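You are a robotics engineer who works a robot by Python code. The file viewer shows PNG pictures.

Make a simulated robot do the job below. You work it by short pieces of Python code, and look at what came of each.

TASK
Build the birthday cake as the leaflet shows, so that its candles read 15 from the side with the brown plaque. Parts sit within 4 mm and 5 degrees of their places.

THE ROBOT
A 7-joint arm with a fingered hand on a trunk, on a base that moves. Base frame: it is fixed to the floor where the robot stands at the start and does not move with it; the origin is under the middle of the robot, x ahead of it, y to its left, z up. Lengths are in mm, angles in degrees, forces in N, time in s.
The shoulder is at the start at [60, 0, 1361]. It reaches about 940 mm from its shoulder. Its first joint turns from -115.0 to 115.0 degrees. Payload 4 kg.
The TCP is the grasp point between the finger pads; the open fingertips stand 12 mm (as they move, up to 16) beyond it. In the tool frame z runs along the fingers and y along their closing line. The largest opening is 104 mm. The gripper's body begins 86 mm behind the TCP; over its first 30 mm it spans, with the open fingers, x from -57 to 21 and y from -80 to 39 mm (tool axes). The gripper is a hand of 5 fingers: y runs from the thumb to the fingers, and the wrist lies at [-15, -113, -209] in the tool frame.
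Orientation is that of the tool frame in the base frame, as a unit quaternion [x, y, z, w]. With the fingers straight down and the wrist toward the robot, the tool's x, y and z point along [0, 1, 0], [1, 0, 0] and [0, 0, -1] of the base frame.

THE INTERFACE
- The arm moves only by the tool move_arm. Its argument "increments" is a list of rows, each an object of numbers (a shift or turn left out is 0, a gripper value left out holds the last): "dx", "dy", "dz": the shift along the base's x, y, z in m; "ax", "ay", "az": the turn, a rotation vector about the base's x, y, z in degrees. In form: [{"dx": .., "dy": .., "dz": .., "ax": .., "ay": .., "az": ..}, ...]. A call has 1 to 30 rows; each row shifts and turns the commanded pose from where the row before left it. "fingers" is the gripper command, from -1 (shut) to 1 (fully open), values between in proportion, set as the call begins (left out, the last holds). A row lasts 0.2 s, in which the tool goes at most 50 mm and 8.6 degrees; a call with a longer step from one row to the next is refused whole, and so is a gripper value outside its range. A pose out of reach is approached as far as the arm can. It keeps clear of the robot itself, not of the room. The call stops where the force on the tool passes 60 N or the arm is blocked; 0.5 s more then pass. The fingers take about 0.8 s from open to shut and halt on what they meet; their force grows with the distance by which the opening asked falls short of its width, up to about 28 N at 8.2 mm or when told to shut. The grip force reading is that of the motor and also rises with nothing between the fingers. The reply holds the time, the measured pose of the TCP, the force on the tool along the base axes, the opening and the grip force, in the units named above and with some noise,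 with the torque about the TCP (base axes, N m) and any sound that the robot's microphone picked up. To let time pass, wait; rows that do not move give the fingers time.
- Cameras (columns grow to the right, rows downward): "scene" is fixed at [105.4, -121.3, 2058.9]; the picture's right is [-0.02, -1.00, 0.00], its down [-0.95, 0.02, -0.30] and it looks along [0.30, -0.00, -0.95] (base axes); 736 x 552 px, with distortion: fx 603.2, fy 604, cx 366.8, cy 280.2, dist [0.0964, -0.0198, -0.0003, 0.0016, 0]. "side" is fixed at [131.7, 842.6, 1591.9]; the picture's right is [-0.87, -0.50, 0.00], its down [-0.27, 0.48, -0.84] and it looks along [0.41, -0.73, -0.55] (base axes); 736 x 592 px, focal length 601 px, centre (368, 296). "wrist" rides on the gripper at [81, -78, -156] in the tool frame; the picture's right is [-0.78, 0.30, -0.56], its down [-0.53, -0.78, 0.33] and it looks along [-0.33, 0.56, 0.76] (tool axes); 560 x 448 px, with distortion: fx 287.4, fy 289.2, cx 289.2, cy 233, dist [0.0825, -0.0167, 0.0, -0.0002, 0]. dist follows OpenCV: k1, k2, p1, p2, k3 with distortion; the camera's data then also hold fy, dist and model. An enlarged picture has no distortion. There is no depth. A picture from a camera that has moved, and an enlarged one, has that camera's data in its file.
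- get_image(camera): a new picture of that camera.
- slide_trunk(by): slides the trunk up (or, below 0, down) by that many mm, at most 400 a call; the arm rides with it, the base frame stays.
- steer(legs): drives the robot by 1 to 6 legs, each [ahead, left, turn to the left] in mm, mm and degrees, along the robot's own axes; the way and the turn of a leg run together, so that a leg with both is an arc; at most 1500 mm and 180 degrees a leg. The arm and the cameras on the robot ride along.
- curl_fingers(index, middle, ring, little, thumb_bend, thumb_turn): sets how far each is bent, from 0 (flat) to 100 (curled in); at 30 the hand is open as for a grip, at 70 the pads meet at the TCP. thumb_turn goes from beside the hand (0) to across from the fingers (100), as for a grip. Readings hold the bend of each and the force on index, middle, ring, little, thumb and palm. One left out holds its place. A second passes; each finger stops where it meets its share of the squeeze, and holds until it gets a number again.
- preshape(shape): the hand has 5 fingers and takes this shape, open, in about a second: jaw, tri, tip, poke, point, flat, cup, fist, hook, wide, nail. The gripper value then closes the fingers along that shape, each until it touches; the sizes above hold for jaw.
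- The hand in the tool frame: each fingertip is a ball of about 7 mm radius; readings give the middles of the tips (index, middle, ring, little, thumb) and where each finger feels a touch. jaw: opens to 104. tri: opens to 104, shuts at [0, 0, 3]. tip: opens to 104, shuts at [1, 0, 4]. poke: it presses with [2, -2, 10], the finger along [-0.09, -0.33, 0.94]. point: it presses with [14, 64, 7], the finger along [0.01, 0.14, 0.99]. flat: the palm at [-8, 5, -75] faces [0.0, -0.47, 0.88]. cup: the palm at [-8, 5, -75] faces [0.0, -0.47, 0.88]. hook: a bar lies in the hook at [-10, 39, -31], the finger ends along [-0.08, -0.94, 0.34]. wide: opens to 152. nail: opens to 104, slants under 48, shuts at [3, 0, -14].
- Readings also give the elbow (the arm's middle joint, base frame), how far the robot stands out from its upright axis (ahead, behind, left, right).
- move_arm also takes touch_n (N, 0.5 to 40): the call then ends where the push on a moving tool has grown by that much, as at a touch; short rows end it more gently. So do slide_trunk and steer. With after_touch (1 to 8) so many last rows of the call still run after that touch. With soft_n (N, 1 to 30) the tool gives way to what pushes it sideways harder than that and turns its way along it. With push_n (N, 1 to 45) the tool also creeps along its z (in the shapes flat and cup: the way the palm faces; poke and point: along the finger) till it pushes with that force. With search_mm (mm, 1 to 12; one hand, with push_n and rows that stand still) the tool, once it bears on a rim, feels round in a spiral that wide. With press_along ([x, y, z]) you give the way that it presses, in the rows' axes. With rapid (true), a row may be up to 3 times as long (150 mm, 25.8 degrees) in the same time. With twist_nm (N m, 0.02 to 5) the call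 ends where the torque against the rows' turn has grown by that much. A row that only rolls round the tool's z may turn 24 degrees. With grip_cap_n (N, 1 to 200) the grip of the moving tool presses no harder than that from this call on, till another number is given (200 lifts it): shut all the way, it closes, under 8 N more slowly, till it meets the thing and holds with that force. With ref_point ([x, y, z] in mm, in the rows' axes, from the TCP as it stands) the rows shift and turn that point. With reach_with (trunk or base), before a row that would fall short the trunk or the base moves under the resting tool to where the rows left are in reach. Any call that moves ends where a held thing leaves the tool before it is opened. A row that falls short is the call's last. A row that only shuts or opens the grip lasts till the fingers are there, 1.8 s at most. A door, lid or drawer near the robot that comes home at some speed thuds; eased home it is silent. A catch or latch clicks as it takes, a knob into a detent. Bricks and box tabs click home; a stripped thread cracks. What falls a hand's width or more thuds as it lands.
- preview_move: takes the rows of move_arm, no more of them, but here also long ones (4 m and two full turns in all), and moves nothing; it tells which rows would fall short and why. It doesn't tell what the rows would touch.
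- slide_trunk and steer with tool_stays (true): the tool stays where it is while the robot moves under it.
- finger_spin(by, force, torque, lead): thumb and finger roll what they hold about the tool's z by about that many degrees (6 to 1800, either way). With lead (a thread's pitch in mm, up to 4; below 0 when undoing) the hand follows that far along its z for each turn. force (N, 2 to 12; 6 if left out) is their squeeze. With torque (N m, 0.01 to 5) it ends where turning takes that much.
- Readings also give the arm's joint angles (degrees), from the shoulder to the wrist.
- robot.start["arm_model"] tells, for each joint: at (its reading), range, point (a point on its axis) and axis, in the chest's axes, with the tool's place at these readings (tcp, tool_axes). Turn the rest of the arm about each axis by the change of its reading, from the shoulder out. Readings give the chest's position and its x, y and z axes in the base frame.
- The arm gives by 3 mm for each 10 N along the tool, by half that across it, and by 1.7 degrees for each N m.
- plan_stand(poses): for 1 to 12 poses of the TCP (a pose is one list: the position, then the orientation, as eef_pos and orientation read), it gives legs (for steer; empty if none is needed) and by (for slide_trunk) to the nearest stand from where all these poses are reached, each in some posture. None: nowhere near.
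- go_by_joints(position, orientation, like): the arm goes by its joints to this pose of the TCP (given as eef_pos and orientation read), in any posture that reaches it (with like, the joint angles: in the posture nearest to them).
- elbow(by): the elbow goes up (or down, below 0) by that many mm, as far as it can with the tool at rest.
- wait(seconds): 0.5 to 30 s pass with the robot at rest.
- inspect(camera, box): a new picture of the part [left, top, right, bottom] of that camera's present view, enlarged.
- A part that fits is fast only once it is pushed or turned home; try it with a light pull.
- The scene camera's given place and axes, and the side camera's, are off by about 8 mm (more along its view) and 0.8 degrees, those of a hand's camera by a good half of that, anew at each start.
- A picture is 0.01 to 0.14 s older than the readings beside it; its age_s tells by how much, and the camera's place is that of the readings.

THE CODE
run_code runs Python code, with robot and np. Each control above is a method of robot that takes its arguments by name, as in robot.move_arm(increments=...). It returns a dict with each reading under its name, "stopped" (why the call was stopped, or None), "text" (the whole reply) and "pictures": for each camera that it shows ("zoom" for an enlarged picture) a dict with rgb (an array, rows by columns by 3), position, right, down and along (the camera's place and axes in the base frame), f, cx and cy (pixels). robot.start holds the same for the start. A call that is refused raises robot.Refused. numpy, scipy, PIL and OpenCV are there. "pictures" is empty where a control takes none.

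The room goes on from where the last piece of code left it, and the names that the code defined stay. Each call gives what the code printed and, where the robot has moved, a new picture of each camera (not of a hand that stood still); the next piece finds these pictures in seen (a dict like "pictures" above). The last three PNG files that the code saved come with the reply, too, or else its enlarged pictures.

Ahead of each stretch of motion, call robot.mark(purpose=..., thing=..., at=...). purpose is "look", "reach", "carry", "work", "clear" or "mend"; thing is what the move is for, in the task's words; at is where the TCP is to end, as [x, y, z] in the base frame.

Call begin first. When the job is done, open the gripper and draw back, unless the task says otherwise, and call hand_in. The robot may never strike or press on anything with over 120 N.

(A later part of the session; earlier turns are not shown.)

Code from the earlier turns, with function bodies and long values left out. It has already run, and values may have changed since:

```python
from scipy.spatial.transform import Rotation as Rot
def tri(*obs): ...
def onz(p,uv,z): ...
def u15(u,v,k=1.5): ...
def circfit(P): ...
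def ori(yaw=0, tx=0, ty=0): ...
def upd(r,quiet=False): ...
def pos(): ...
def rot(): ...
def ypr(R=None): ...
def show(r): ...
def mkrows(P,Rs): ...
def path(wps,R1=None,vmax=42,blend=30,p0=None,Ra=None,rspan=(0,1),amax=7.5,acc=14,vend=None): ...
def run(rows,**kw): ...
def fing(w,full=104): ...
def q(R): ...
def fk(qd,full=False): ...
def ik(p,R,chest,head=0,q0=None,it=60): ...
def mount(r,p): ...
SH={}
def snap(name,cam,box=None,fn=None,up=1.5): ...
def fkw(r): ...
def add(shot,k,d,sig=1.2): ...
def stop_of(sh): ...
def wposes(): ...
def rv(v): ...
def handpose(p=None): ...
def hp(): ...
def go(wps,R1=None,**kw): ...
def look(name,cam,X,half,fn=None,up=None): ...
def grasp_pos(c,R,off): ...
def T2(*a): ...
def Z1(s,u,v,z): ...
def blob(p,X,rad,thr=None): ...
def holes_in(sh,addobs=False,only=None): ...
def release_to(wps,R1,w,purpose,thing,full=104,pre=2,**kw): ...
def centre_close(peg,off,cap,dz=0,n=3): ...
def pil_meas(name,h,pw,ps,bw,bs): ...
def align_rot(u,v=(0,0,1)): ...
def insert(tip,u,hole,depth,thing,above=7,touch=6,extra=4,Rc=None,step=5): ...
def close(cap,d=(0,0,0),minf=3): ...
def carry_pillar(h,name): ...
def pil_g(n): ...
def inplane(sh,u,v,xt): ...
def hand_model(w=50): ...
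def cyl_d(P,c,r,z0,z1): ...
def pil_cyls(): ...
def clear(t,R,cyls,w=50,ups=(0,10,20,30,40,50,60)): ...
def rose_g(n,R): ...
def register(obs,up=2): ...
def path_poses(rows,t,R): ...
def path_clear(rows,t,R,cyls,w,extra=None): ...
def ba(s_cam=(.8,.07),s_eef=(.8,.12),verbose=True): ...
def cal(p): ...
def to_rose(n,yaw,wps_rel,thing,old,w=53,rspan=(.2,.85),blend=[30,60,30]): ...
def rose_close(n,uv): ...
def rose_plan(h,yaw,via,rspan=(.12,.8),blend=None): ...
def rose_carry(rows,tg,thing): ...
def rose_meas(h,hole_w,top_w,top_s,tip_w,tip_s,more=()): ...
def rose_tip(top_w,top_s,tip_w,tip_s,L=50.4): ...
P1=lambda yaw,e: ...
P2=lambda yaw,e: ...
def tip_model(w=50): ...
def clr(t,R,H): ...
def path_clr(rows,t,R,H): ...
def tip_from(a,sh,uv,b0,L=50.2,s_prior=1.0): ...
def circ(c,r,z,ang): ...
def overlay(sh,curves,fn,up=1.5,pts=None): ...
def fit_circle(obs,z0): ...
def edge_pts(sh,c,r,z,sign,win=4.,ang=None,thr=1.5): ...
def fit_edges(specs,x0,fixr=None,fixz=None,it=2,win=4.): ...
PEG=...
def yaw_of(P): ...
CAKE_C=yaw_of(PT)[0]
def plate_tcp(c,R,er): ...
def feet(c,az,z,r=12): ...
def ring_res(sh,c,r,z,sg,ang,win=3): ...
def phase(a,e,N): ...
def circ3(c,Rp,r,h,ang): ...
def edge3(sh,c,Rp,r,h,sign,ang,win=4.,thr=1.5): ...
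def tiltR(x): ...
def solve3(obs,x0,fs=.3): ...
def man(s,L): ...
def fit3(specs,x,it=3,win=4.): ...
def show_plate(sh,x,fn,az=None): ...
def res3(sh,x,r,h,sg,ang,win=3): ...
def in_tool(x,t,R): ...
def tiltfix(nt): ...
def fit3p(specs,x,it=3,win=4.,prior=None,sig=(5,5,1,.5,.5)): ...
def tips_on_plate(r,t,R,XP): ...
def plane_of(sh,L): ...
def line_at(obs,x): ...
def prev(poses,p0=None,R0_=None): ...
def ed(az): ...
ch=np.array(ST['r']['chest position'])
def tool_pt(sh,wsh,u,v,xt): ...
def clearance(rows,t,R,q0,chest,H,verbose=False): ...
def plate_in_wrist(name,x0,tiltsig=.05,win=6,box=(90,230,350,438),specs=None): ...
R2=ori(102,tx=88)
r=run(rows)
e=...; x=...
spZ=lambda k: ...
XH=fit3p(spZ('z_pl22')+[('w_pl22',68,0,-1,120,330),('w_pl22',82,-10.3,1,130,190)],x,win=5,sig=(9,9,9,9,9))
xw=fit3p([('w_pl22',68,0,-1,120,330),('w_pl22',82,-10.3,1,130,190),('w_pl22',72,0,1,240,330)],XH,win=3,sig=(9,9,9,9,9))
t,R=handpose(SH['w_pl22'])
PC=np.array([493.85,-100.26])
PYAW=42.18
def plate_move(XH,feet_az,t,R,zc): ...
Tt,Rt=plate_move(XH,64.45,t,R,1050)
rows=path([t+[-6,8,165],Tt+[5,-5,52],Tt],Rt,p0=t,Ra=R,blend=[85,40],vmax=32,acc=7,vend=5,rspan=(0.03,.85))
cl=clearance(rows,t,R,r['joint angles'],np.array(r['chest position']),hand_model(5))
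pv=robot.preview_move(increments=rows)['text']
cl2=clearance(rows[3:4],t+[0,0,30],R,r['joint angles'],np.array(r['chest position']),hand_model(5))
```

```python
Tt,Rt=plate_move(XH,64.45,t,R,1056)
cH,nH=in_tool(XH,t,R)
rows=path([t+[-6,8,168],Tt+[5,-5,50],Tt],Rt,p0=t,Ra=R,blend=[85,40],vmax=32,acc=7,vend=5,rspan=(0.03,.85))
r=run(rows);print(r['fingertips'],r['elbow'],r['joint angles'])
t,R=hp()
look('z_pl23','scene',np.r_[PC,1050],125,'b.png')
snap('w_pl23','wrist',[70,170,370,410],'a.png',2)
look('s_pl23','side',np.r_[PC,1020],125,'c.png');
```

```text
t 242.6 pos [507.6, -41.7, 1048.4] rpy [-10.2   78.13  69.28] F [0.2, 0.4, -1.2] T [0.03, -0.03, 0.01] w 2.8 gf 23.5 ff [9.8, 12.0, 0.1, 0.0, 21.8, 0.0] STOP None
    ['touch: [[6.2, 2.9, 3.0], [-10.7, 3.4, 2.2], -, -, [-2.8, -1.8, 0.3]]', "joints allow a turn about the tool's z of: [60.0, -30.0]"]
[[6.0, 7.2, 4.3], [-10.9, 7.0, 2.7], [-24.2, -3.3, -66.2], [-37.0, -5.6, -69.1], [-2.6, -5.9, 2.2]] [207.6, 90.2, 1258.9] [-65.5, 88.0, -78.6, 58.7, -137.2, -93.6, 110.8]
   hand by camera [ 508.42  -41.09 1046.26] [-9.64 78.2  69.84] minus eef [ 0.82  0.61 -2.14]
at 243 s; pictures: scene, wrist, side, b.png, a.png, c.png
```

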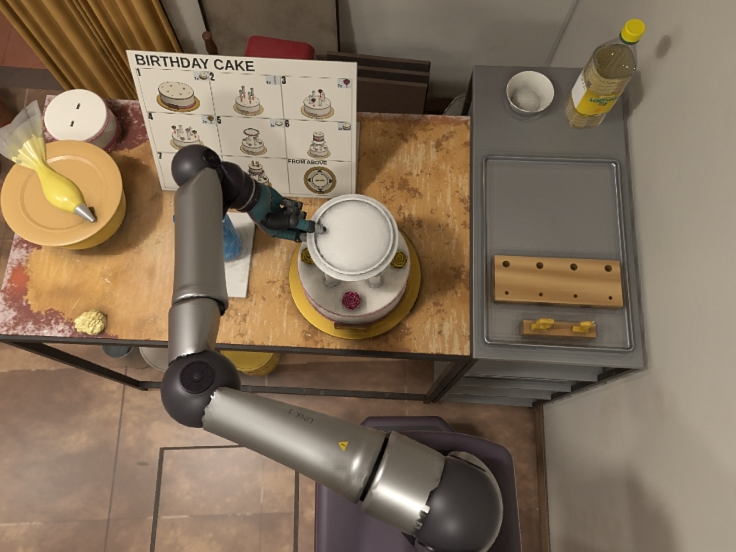

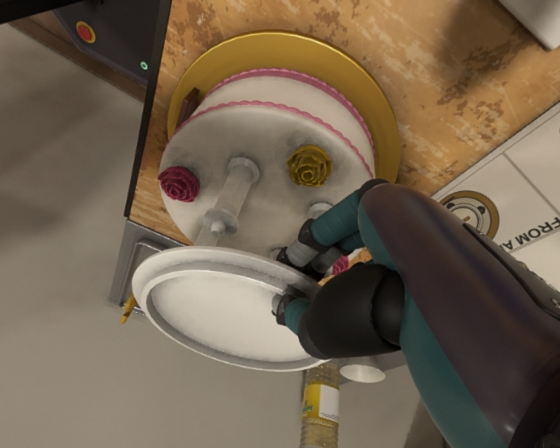

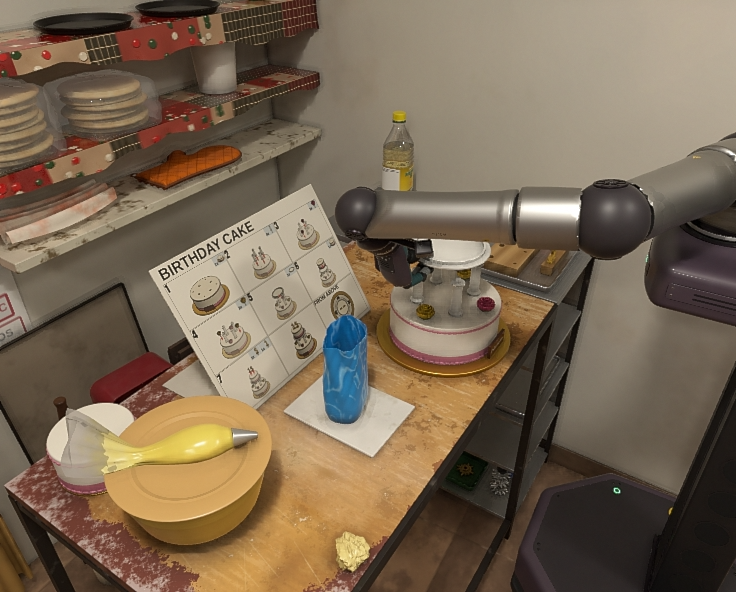

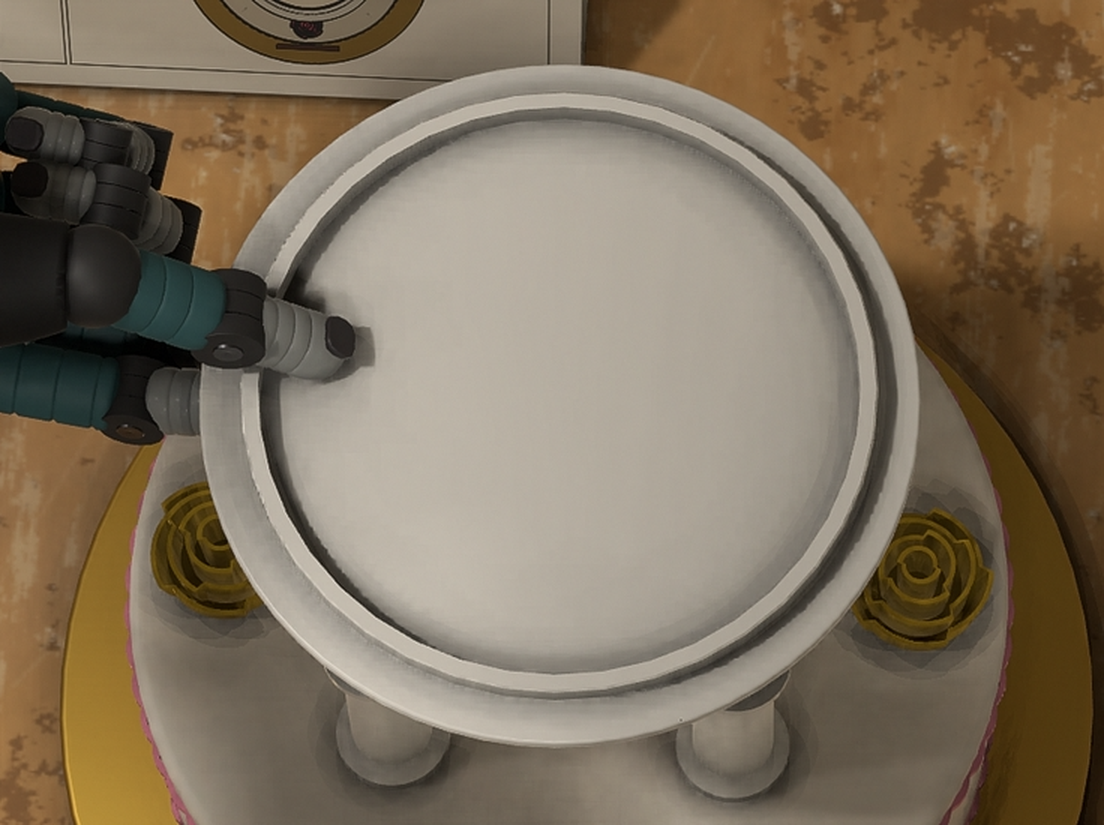

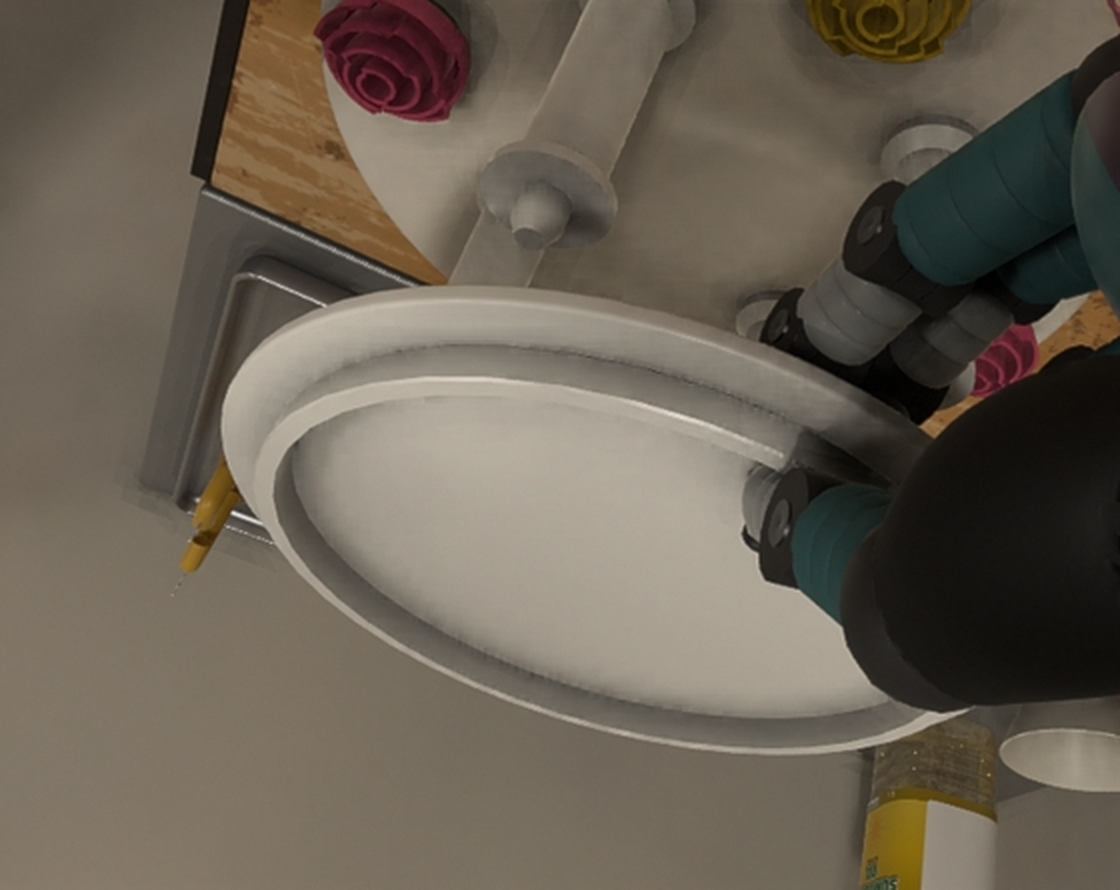

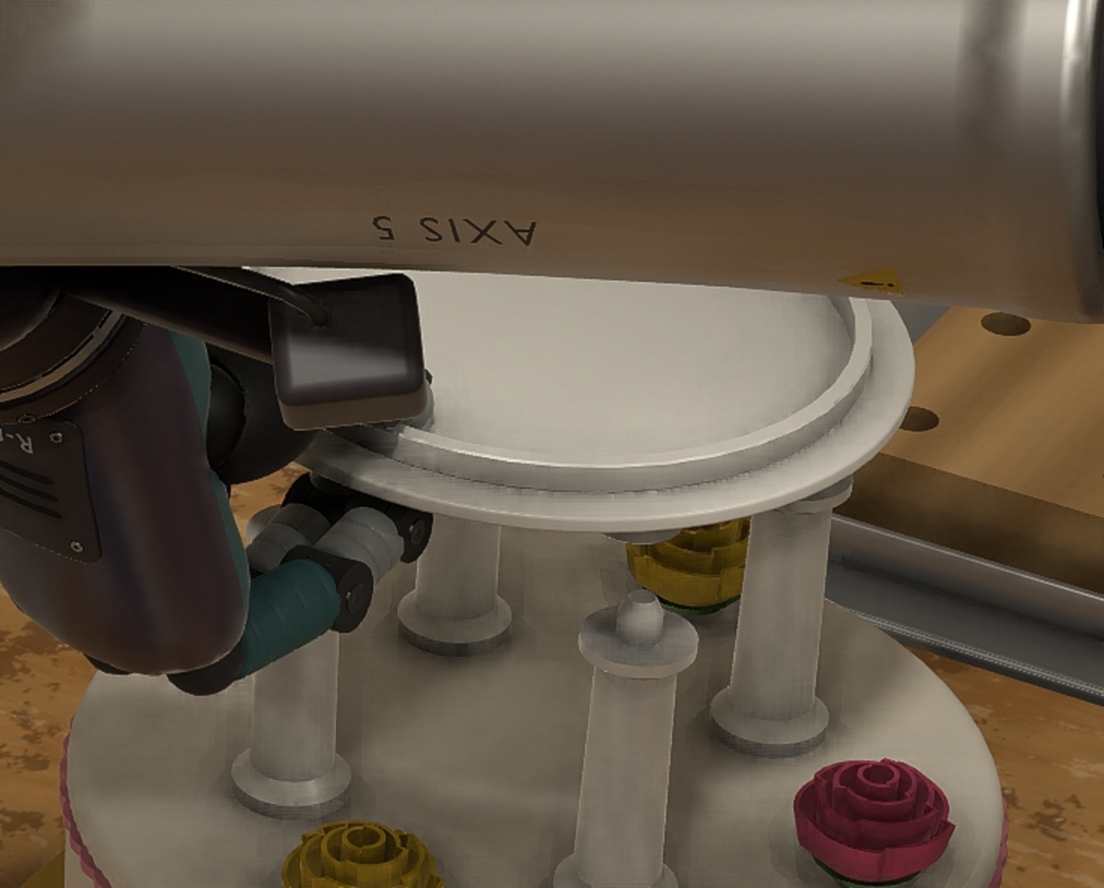

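```python
x,n,e=solve3([('z_pl23',man('z_pl23',[(259,420),(560,108),(860,390),(570,674),(350,190),(770,185),(780,595),(360,600)]),68,0),
              ('s_pl23',man('s_pl23',[(871,340),(600,467),(780,437),(450,446)]),72,0),
              ('w_pl23',man('w_pl23',[(273,495),(460,395),(680,435),(350,612),(760,744),(550,705)]),68,0)],[495,-100,1055,0,0],2)
print(x,e)
def plate_now(tag,x,az0=None,win=5):
    z,s,w='z_pl'+tag,'s_pl'+tag,'w_pl'+tag
    xw=fit3p([(w,68,0,-1,100,310),(w,82,-10.3,1,110,165),(w,72,0,1,220,310)],x,win=win+2,sig=(9,9,9,9,9))
    xf=fit3p([(z,68,0,-1,100,420),(z,72,0,1,230,330),(s,72,0,1,105,200),(s,82,-10.3,1,110,150)],x,win=win,sig=(9,9,9,9,9))
    ph=phase(*res3(z,xf,68,0,-1,np.arange(100,420,.5),3),40);print('phase',ph)
    az=ph[1]+9*round((PYAW-ph[1])/9);print('feet az',az,'off',xf[:2]-PC)
    return xf,xw,az
xf,xw,az=plate_now('23',x)
def show_all(tag,xf,xw,az):
    show_plate('z_pl'+tag,xf,'b.png',az);show_plate('w_pl'+tag,xw,'a.png',az);show_plate('s_pl'+tag,xf,'c.png',az)
show_all('23',xf,xw,az)
```

```text
[ 499.16 -101.21 1053.86    1.27   -1.32] 0.43
[ 499.25  -99.8  1053.77    0.27   -1.6 ] 175 0.0
[ 498.95 -100.47 1055.41    0.79   -1.35] 278 0.16
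phase (np.float64(0.084), np.float64(7.85), array([-0.1 ,  0.02, -0.14]), np.float64(0.028))
feet az 43.85 off [ 5.1  -0.21]
at 243 s; pictures: b.png, a.png, c.png
```

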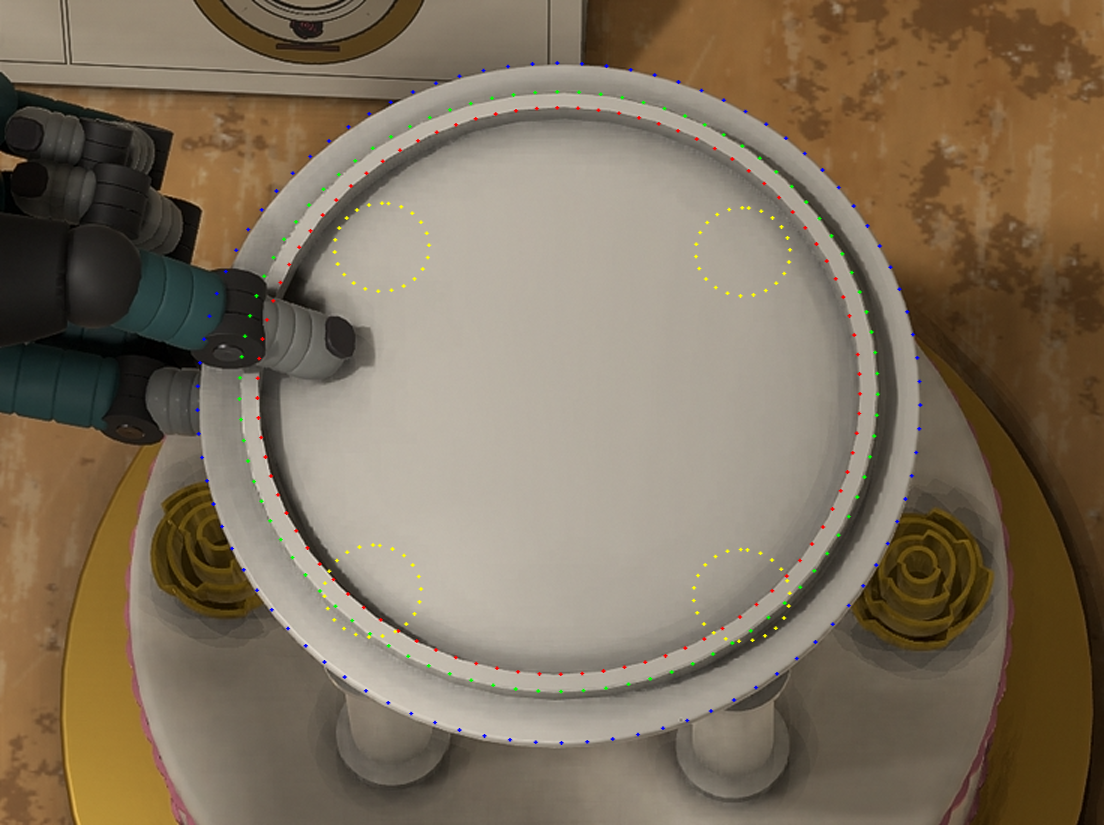

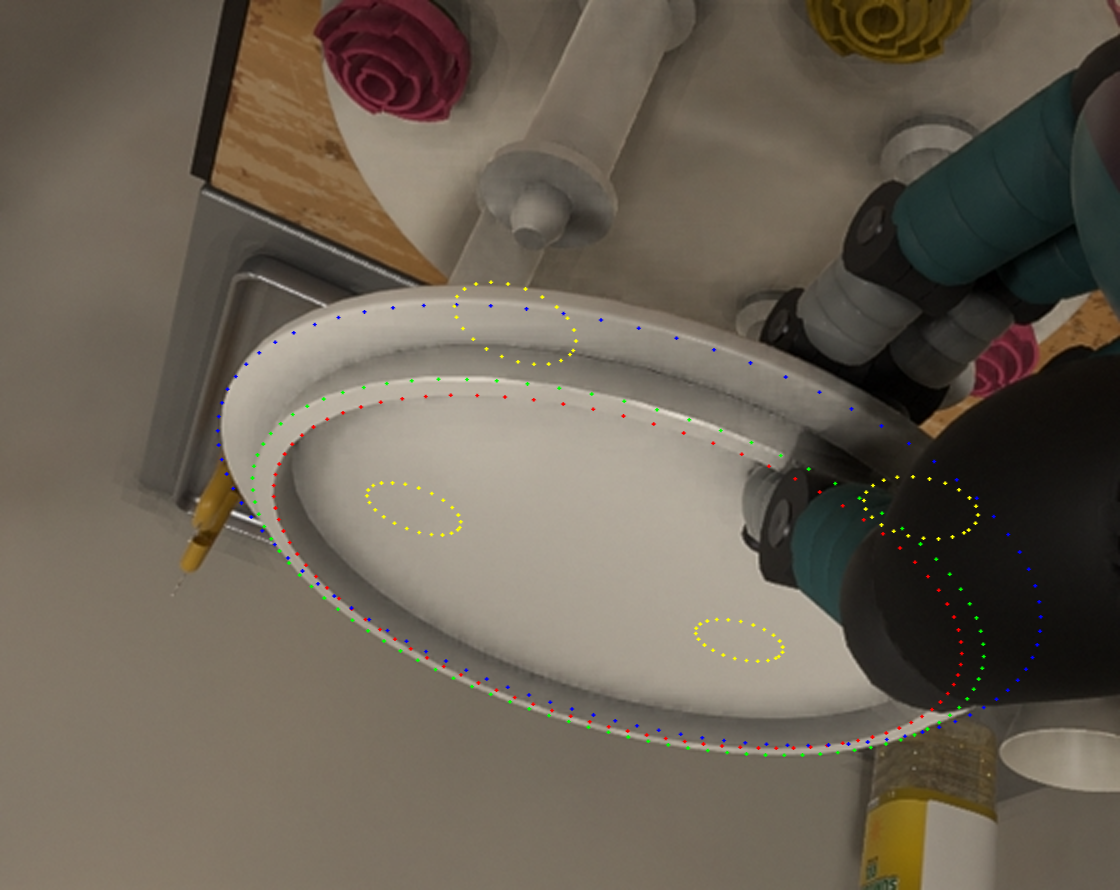

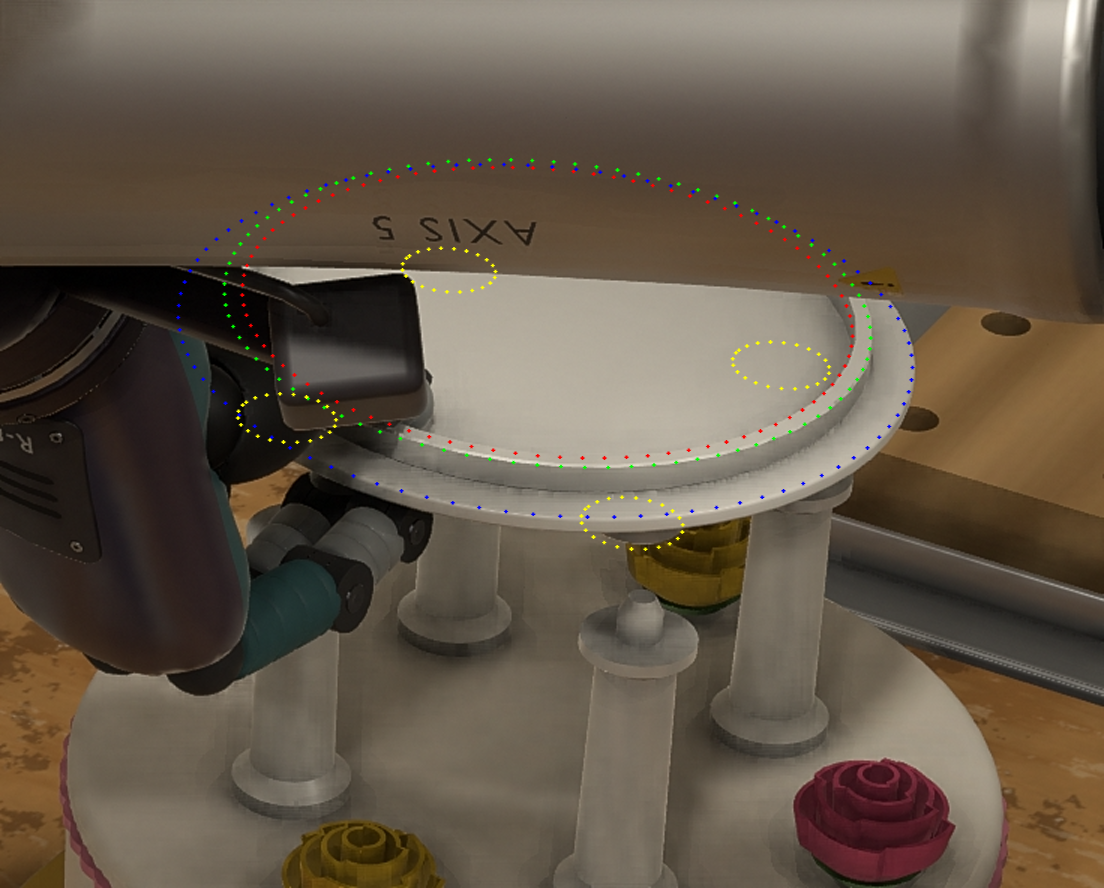

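```python
xm=np.r_[xf[:2],(xf[2]*2+xw[2])/3,(xf[3:]+xw[3:])/2]
t,R=handpose(SH['w_pl23']);t=t+(xm[:3]-xw[:3])
Tt,Rt=plate_move(xm,az,t,R,1041.8);print(Tt-t)
k=np.array([0,.35,.75,1,1]);kz=np.array([0,.15,.45,.8,1])
P=np.array([np.r_[t[:2]+(Tt-t)[:2]*a,t[2]+(Tt-t)[2]*b] for a,b in zip(k,kz)])
r=run(mkrows(P,[Rot.from_rotvec((Rt*R.inv()).as_rotvec()*b)*R for b in k]));print(r['fingertips'])
def plate_shots(tag,z):
    look('z_pl'+tag,'scene',np.r_[PC,z],110);snap('w_pl'+tag,'wrist',[70,170,370,410],None,2);look('s_pl'+tag,'side',np.r_[PC,z-15],110)
plate_shots('24',1042)
xf,xw,az=plate_now('24',np.r_[PC,1041.8,0,0],win=7)
show_all('24',xf,xw,az)
```

```text
[ -3.6   -0.15 -13.85]
t 244.0 pos [503.5, -41.6, 1034.6] rpy [-4.95 78.92 72.98] F [0.0, 0.5, -1.5] T [0.05, 0.0, 0.01] w 2.9 gf 23.8 ff [11.6, 10.5, 0.1, 0.0, 22.1, 0.0] STOP None
    ['touch: [[5.8, 2.8, 2.9], [-12.4, 1.8, 2.6], -, -, [-1.6, -3.2, 0.0]]', "joints allow a turn about the tool's z of: [60.0, -30.0]"]
[[6.0, 7.2, 4.3], [-12.4, 8.0, 1.7], [-24.2, -3.3, -66.2], [-37.0, -5.6, -69.1], [-1.3, -5.4, 2.1]]
[ 493.52  -99.08 1043.62   -0.26   -3.1 ] 172 0.0
[ 494.19 -100.57 1041.86    0.31   -2.67] 277 0.14
phase (np.float64(0.082), np.float64(7.3), array([-0.09,  0.03, -0.12]), np.float64(0.026))
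feet az 43.3 off [ 0.34 -0.31]
at 244 s; pictures: scene, wrist, side, b.png, a.png, c.png
```

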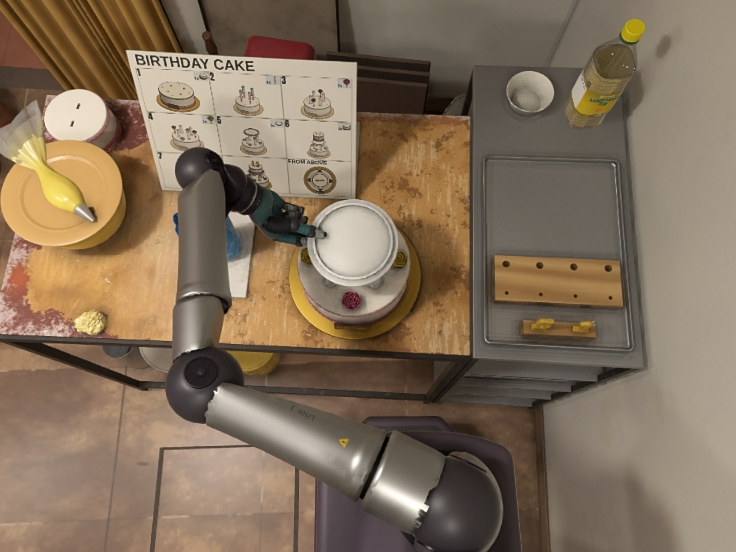

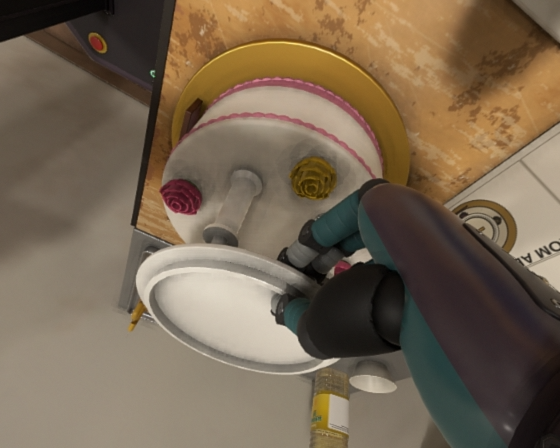

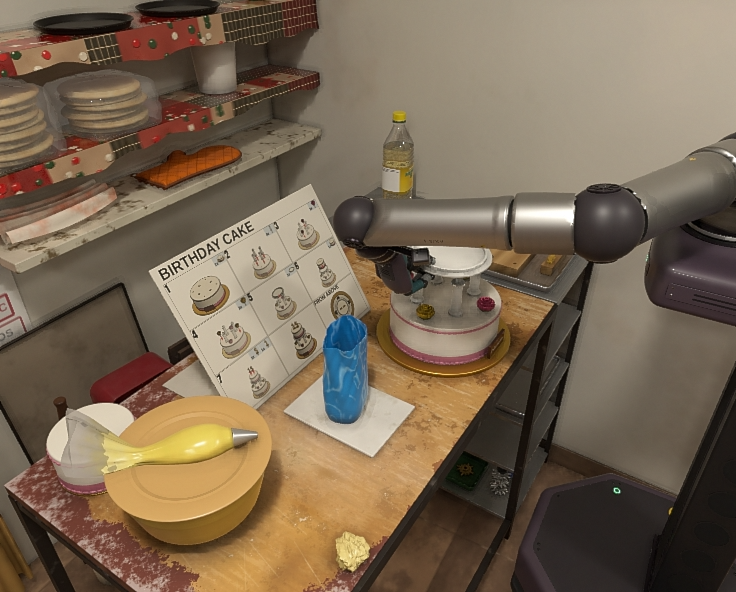

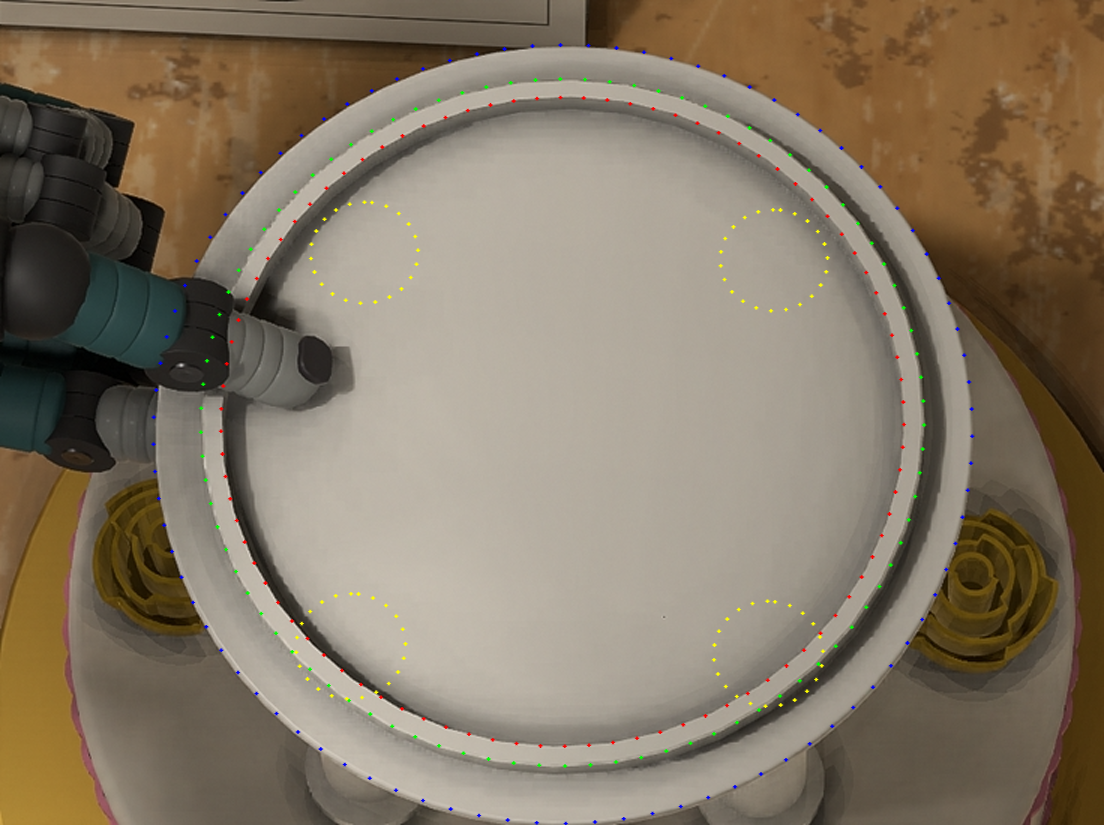

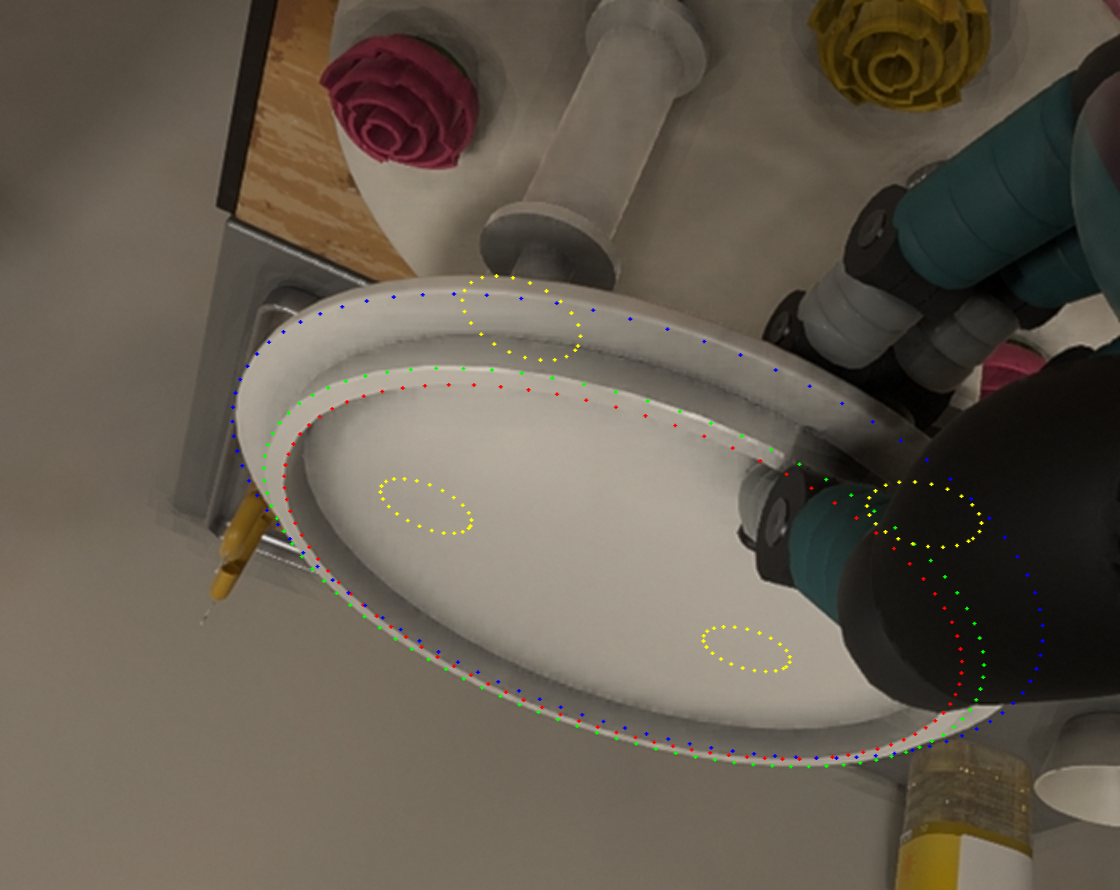

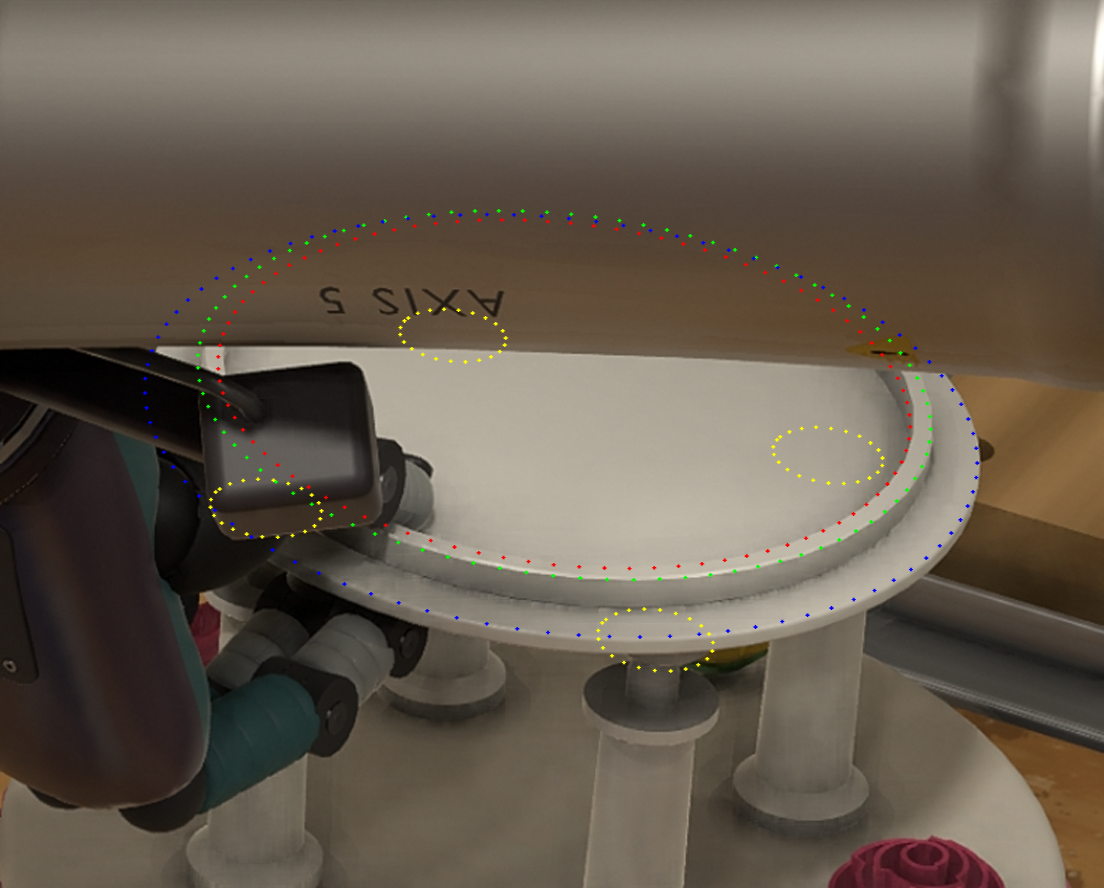

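```python
xm=np.r_[xf[:3],(xf[3:]+xw[3:])/2]
t,R=handpose(SH['w_pl24']);t=t+(xm[:3]-xw[:3])
Tt,Rt=plate_move(xm,az,t,R,1027.3);print(Tt-t)
robot.mark(purpose='work',thing='plate',at=list(map(float,Tt)))
k=np.array([0,.6,1,1,1,1]);kz=np.array([0,.08,.28,.55,.8,1])
P=np.array([np.r_[t[:2]+(Tt-t)[:2]*a,t[2]+(Tt-t)[2]*b] for a,b in zip(k,kz)])
r=run(mkrows(P,[Rot.from_rotvec((Rt*R.inv()).as_rotvec()*b)*R for b in k]),touch_n=4);print(r['fingertips'])
plate_shots('25',1028)
xf,xw,az=plate_now('25',np.r_[PC,1028.5,0,0],win=7)
show_all('25',xf,xw,az)
```

```text
[  0.39   0.1  -15.1 ]
t 245.7 pos [504.2, -41.0, 1020.4] rpy [10.77 79.42 87.15] F [0.3, 0.1, 0.3] T [-0.05, 0.0, -0.05] w 1.4 gf 23.8 ff [10.4, 11.1, 0.0, 0.0, 21.8, 0.1] STOP None
    ['touch: [[9.6, 2.9, 4.0], [-8.7, 1.9, 2.6], -, -, [0.2, -2.6, 2.3]]', "joints allow a turn about the tool's z of: [60.0, -30.0]"]
[[8.7, 6.0, 3.9], [-10.0, 7.2, 2.5], [-24.2, -3.3, -66.2], [-37.0, -5.6, -69.1], [0.1, -6.0, 1.4]]
[ 491.37  -99.56 1027.18   -1.63    1.22] 61 0.17
[ 490.43  -97.64 1033.5    -3.4     0.88] 161 0.22
phase (np.float64(0.077), np.float64(4.94), array([-0.25,  0.15,  0.43]), np.float64(0.029))
feet az 40.94 off [-3.42  2.62]
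at 246 s; pictures: scene, wrist, side, b.png, a.png, c.png
```

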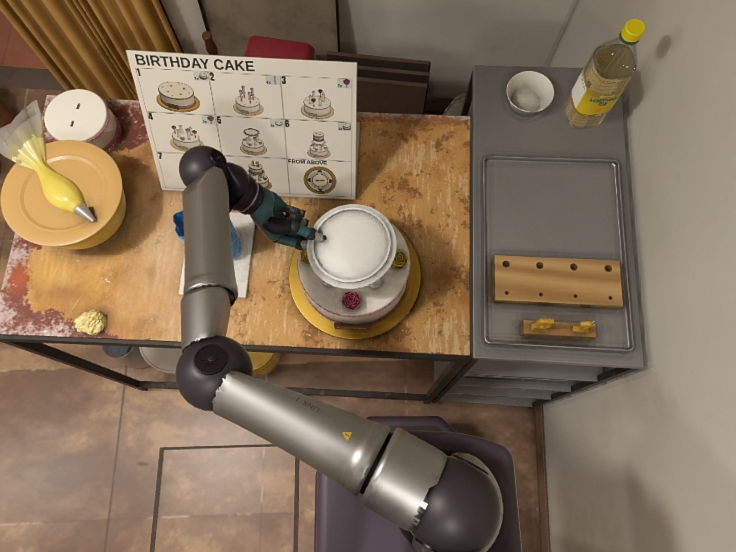

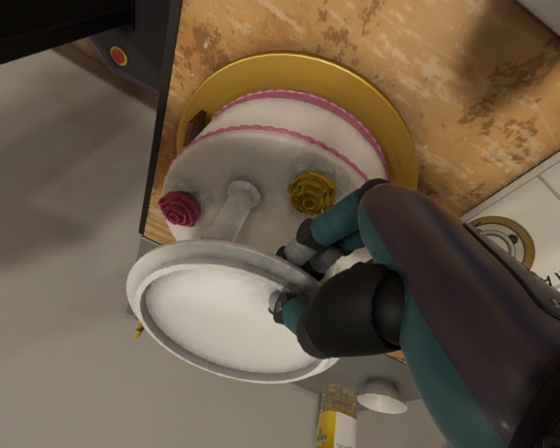

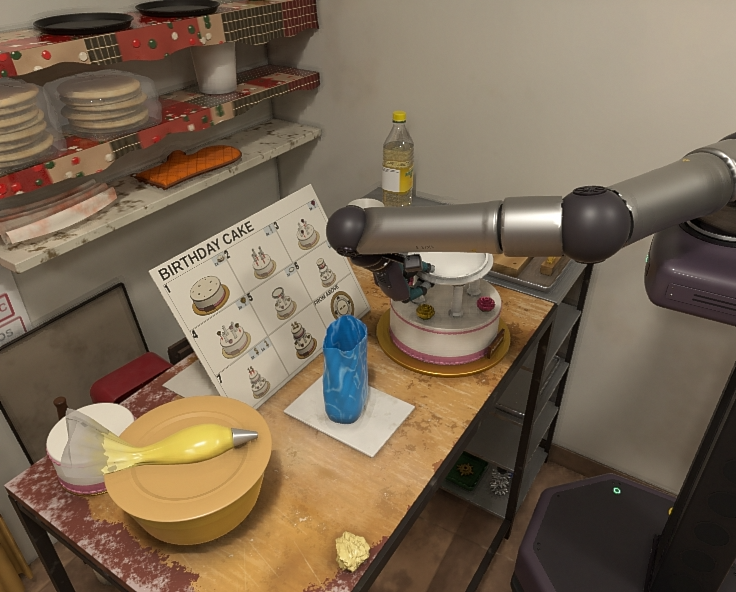

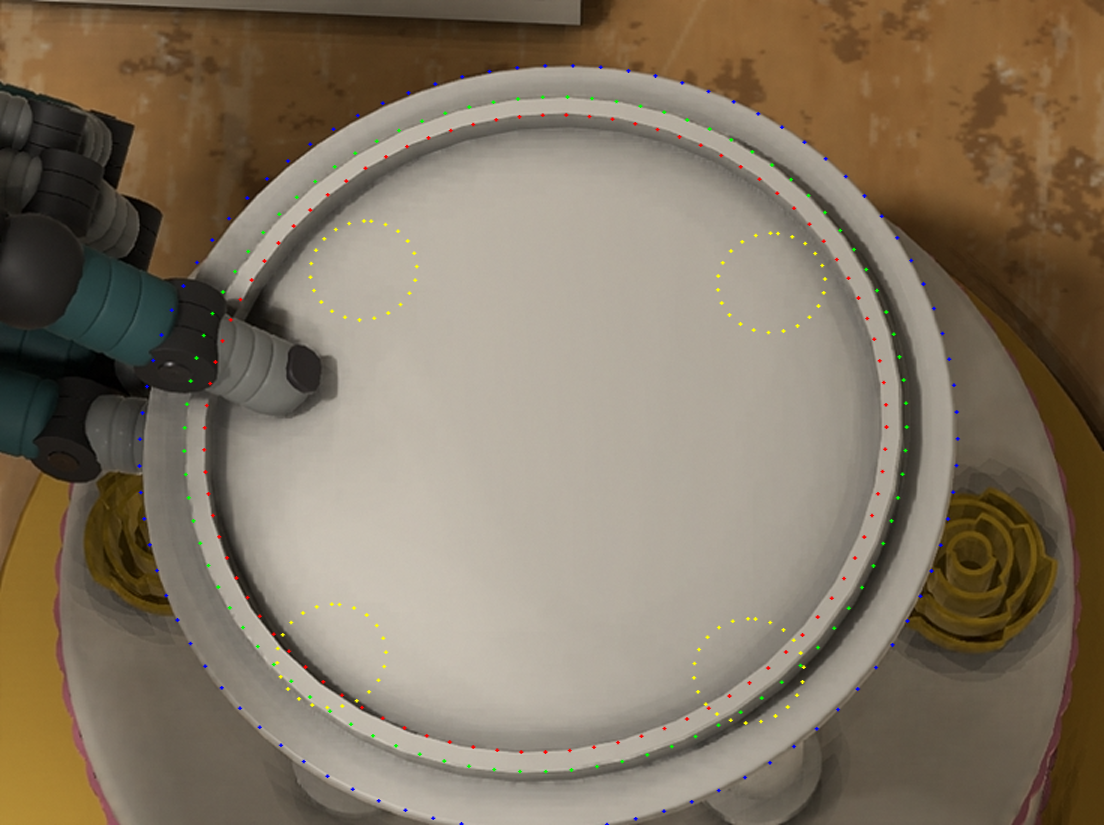

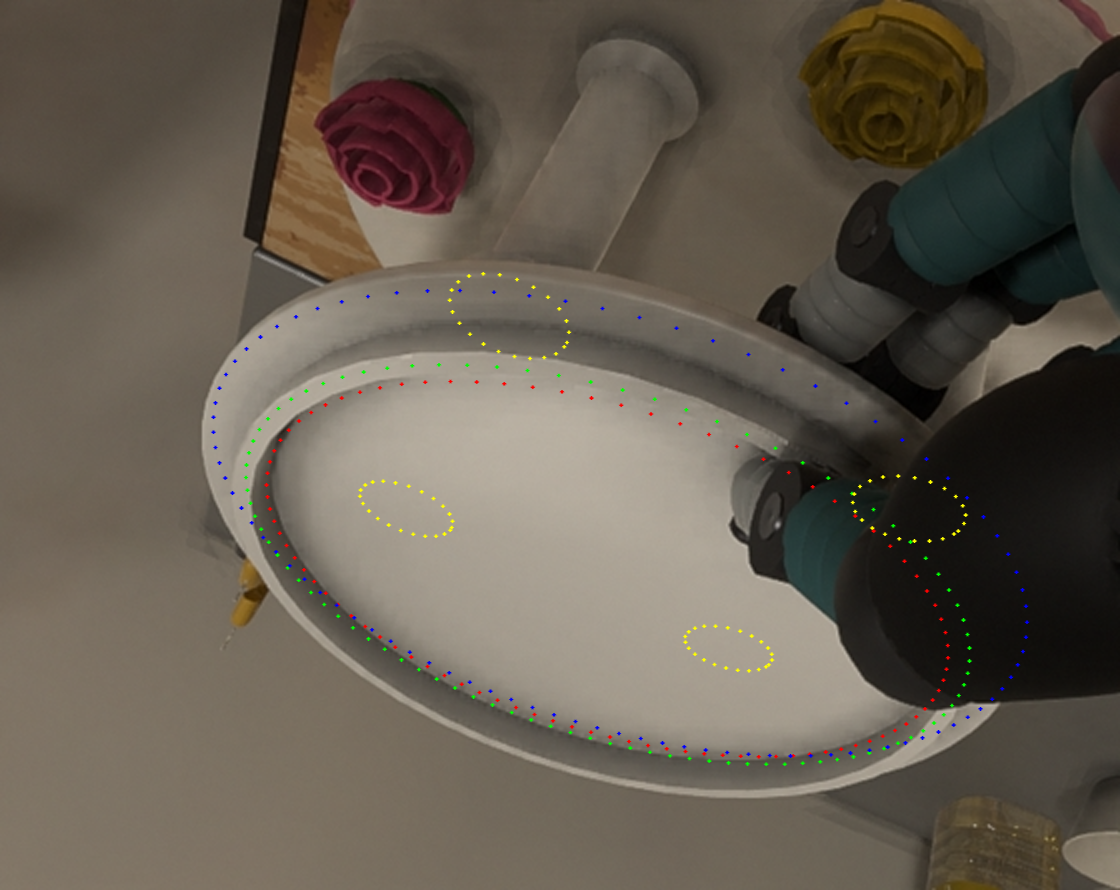

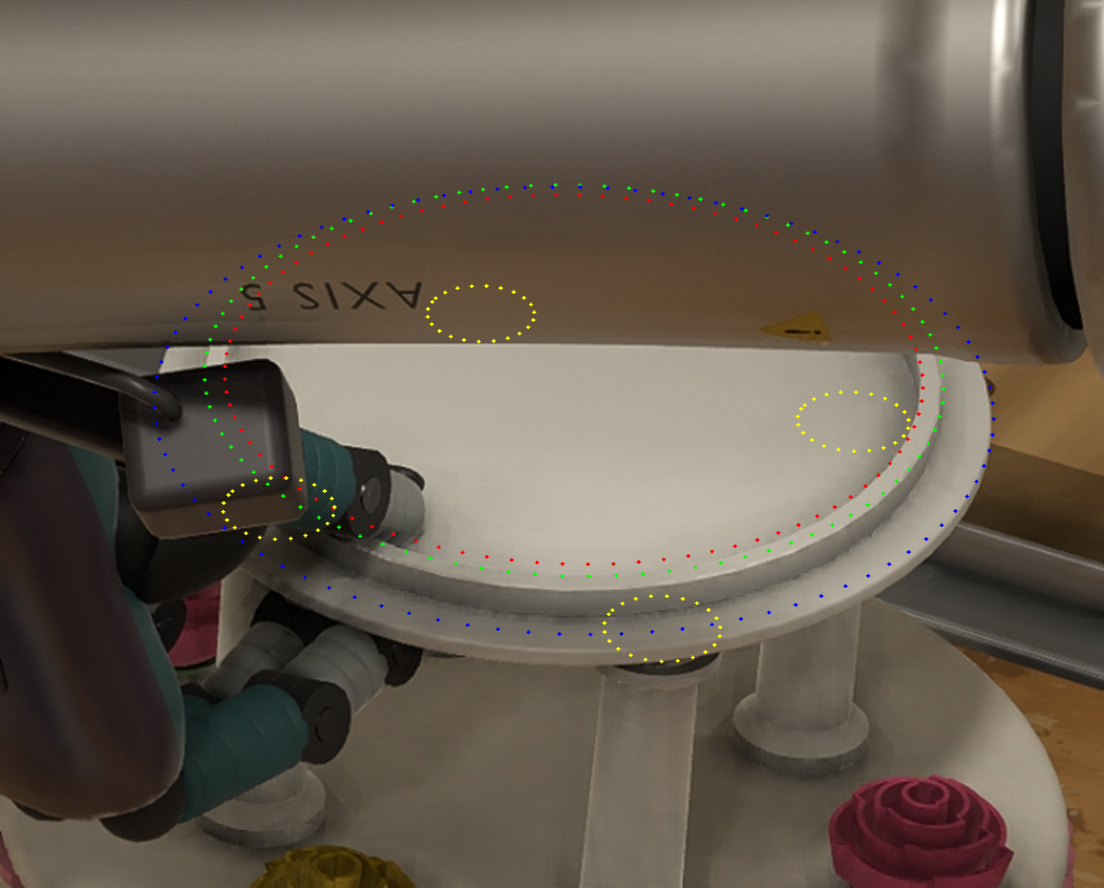

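```python
x,n,e=solve3([('z_pl25',man('z_pl25',[(205,450),(560,115),(882,420),(530,752),(330,197),(790,190),(780,662),(310,672)]),68,0),
              ('s_pl25',man('s_pl25',[(941,390),(570,590),(780,555),(420,565)]),72,0),
              ('w_pl25',man('w_pl25',[(252,490),(440,370),(680,425),(350,648),(730,789),(550,757)]),68,0)],[491,-99,1033,-5,0],2)
print(x,e)
xf,xw,az=plate_now('25',x,win=5)
xf=fit3p([('z_pl25',68,0,-1,100,420),('z_pl25',72,0,1,230,330),('s_pl25',72,0,1,105,200),('s_pl25',82,-10.3,1,110,130),('s_pl25',82,-10.3,1,150,185)],np.r_[xf[:3],xw[3:]],win=4,sig=(9,9,9,1,1))
show_all('25',xf,xw,az)
def feet_vs_pegs(xf,az):
    for k,a in zip(('FL','NL','NR','FR'),az+np.arange(4)*90):
        F=xf[:3]+tiltR(xf[3:]).apply(ed(a)*59.4+[0,0,-21.5]);print(k,(F-PEG[k]).round(1))
feet_vs_pegs(xf,az)
```

```text
[ 490.8   -97.91 1031.91   -4.49   -0.18] 0.36
[ 490.62  -96.68 1031.82   -5.54    0.4 ] 159 0.04
[ 490.81  -96.9  1032.73   -5.28    0.77] 278 0.14
phase (np.float64(0.08), np.float64(4.59), array([-0.1 ,  0.03, -0.16]), np.float64(0.025))
feet az 40.59 off [-3.04  3.36]
[ 490.8   -96.9  1032.78   -5.36    0.79] 286 0.14
FL [-1.8  0.1 -9.2]
NL [-2.6  2.6 -8.3]
NR [-4.5  2.5 -0.9]
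FR [-4.4  0.2 -1.3]
at 246 s; pictures: b.png, a.png, c.png
```

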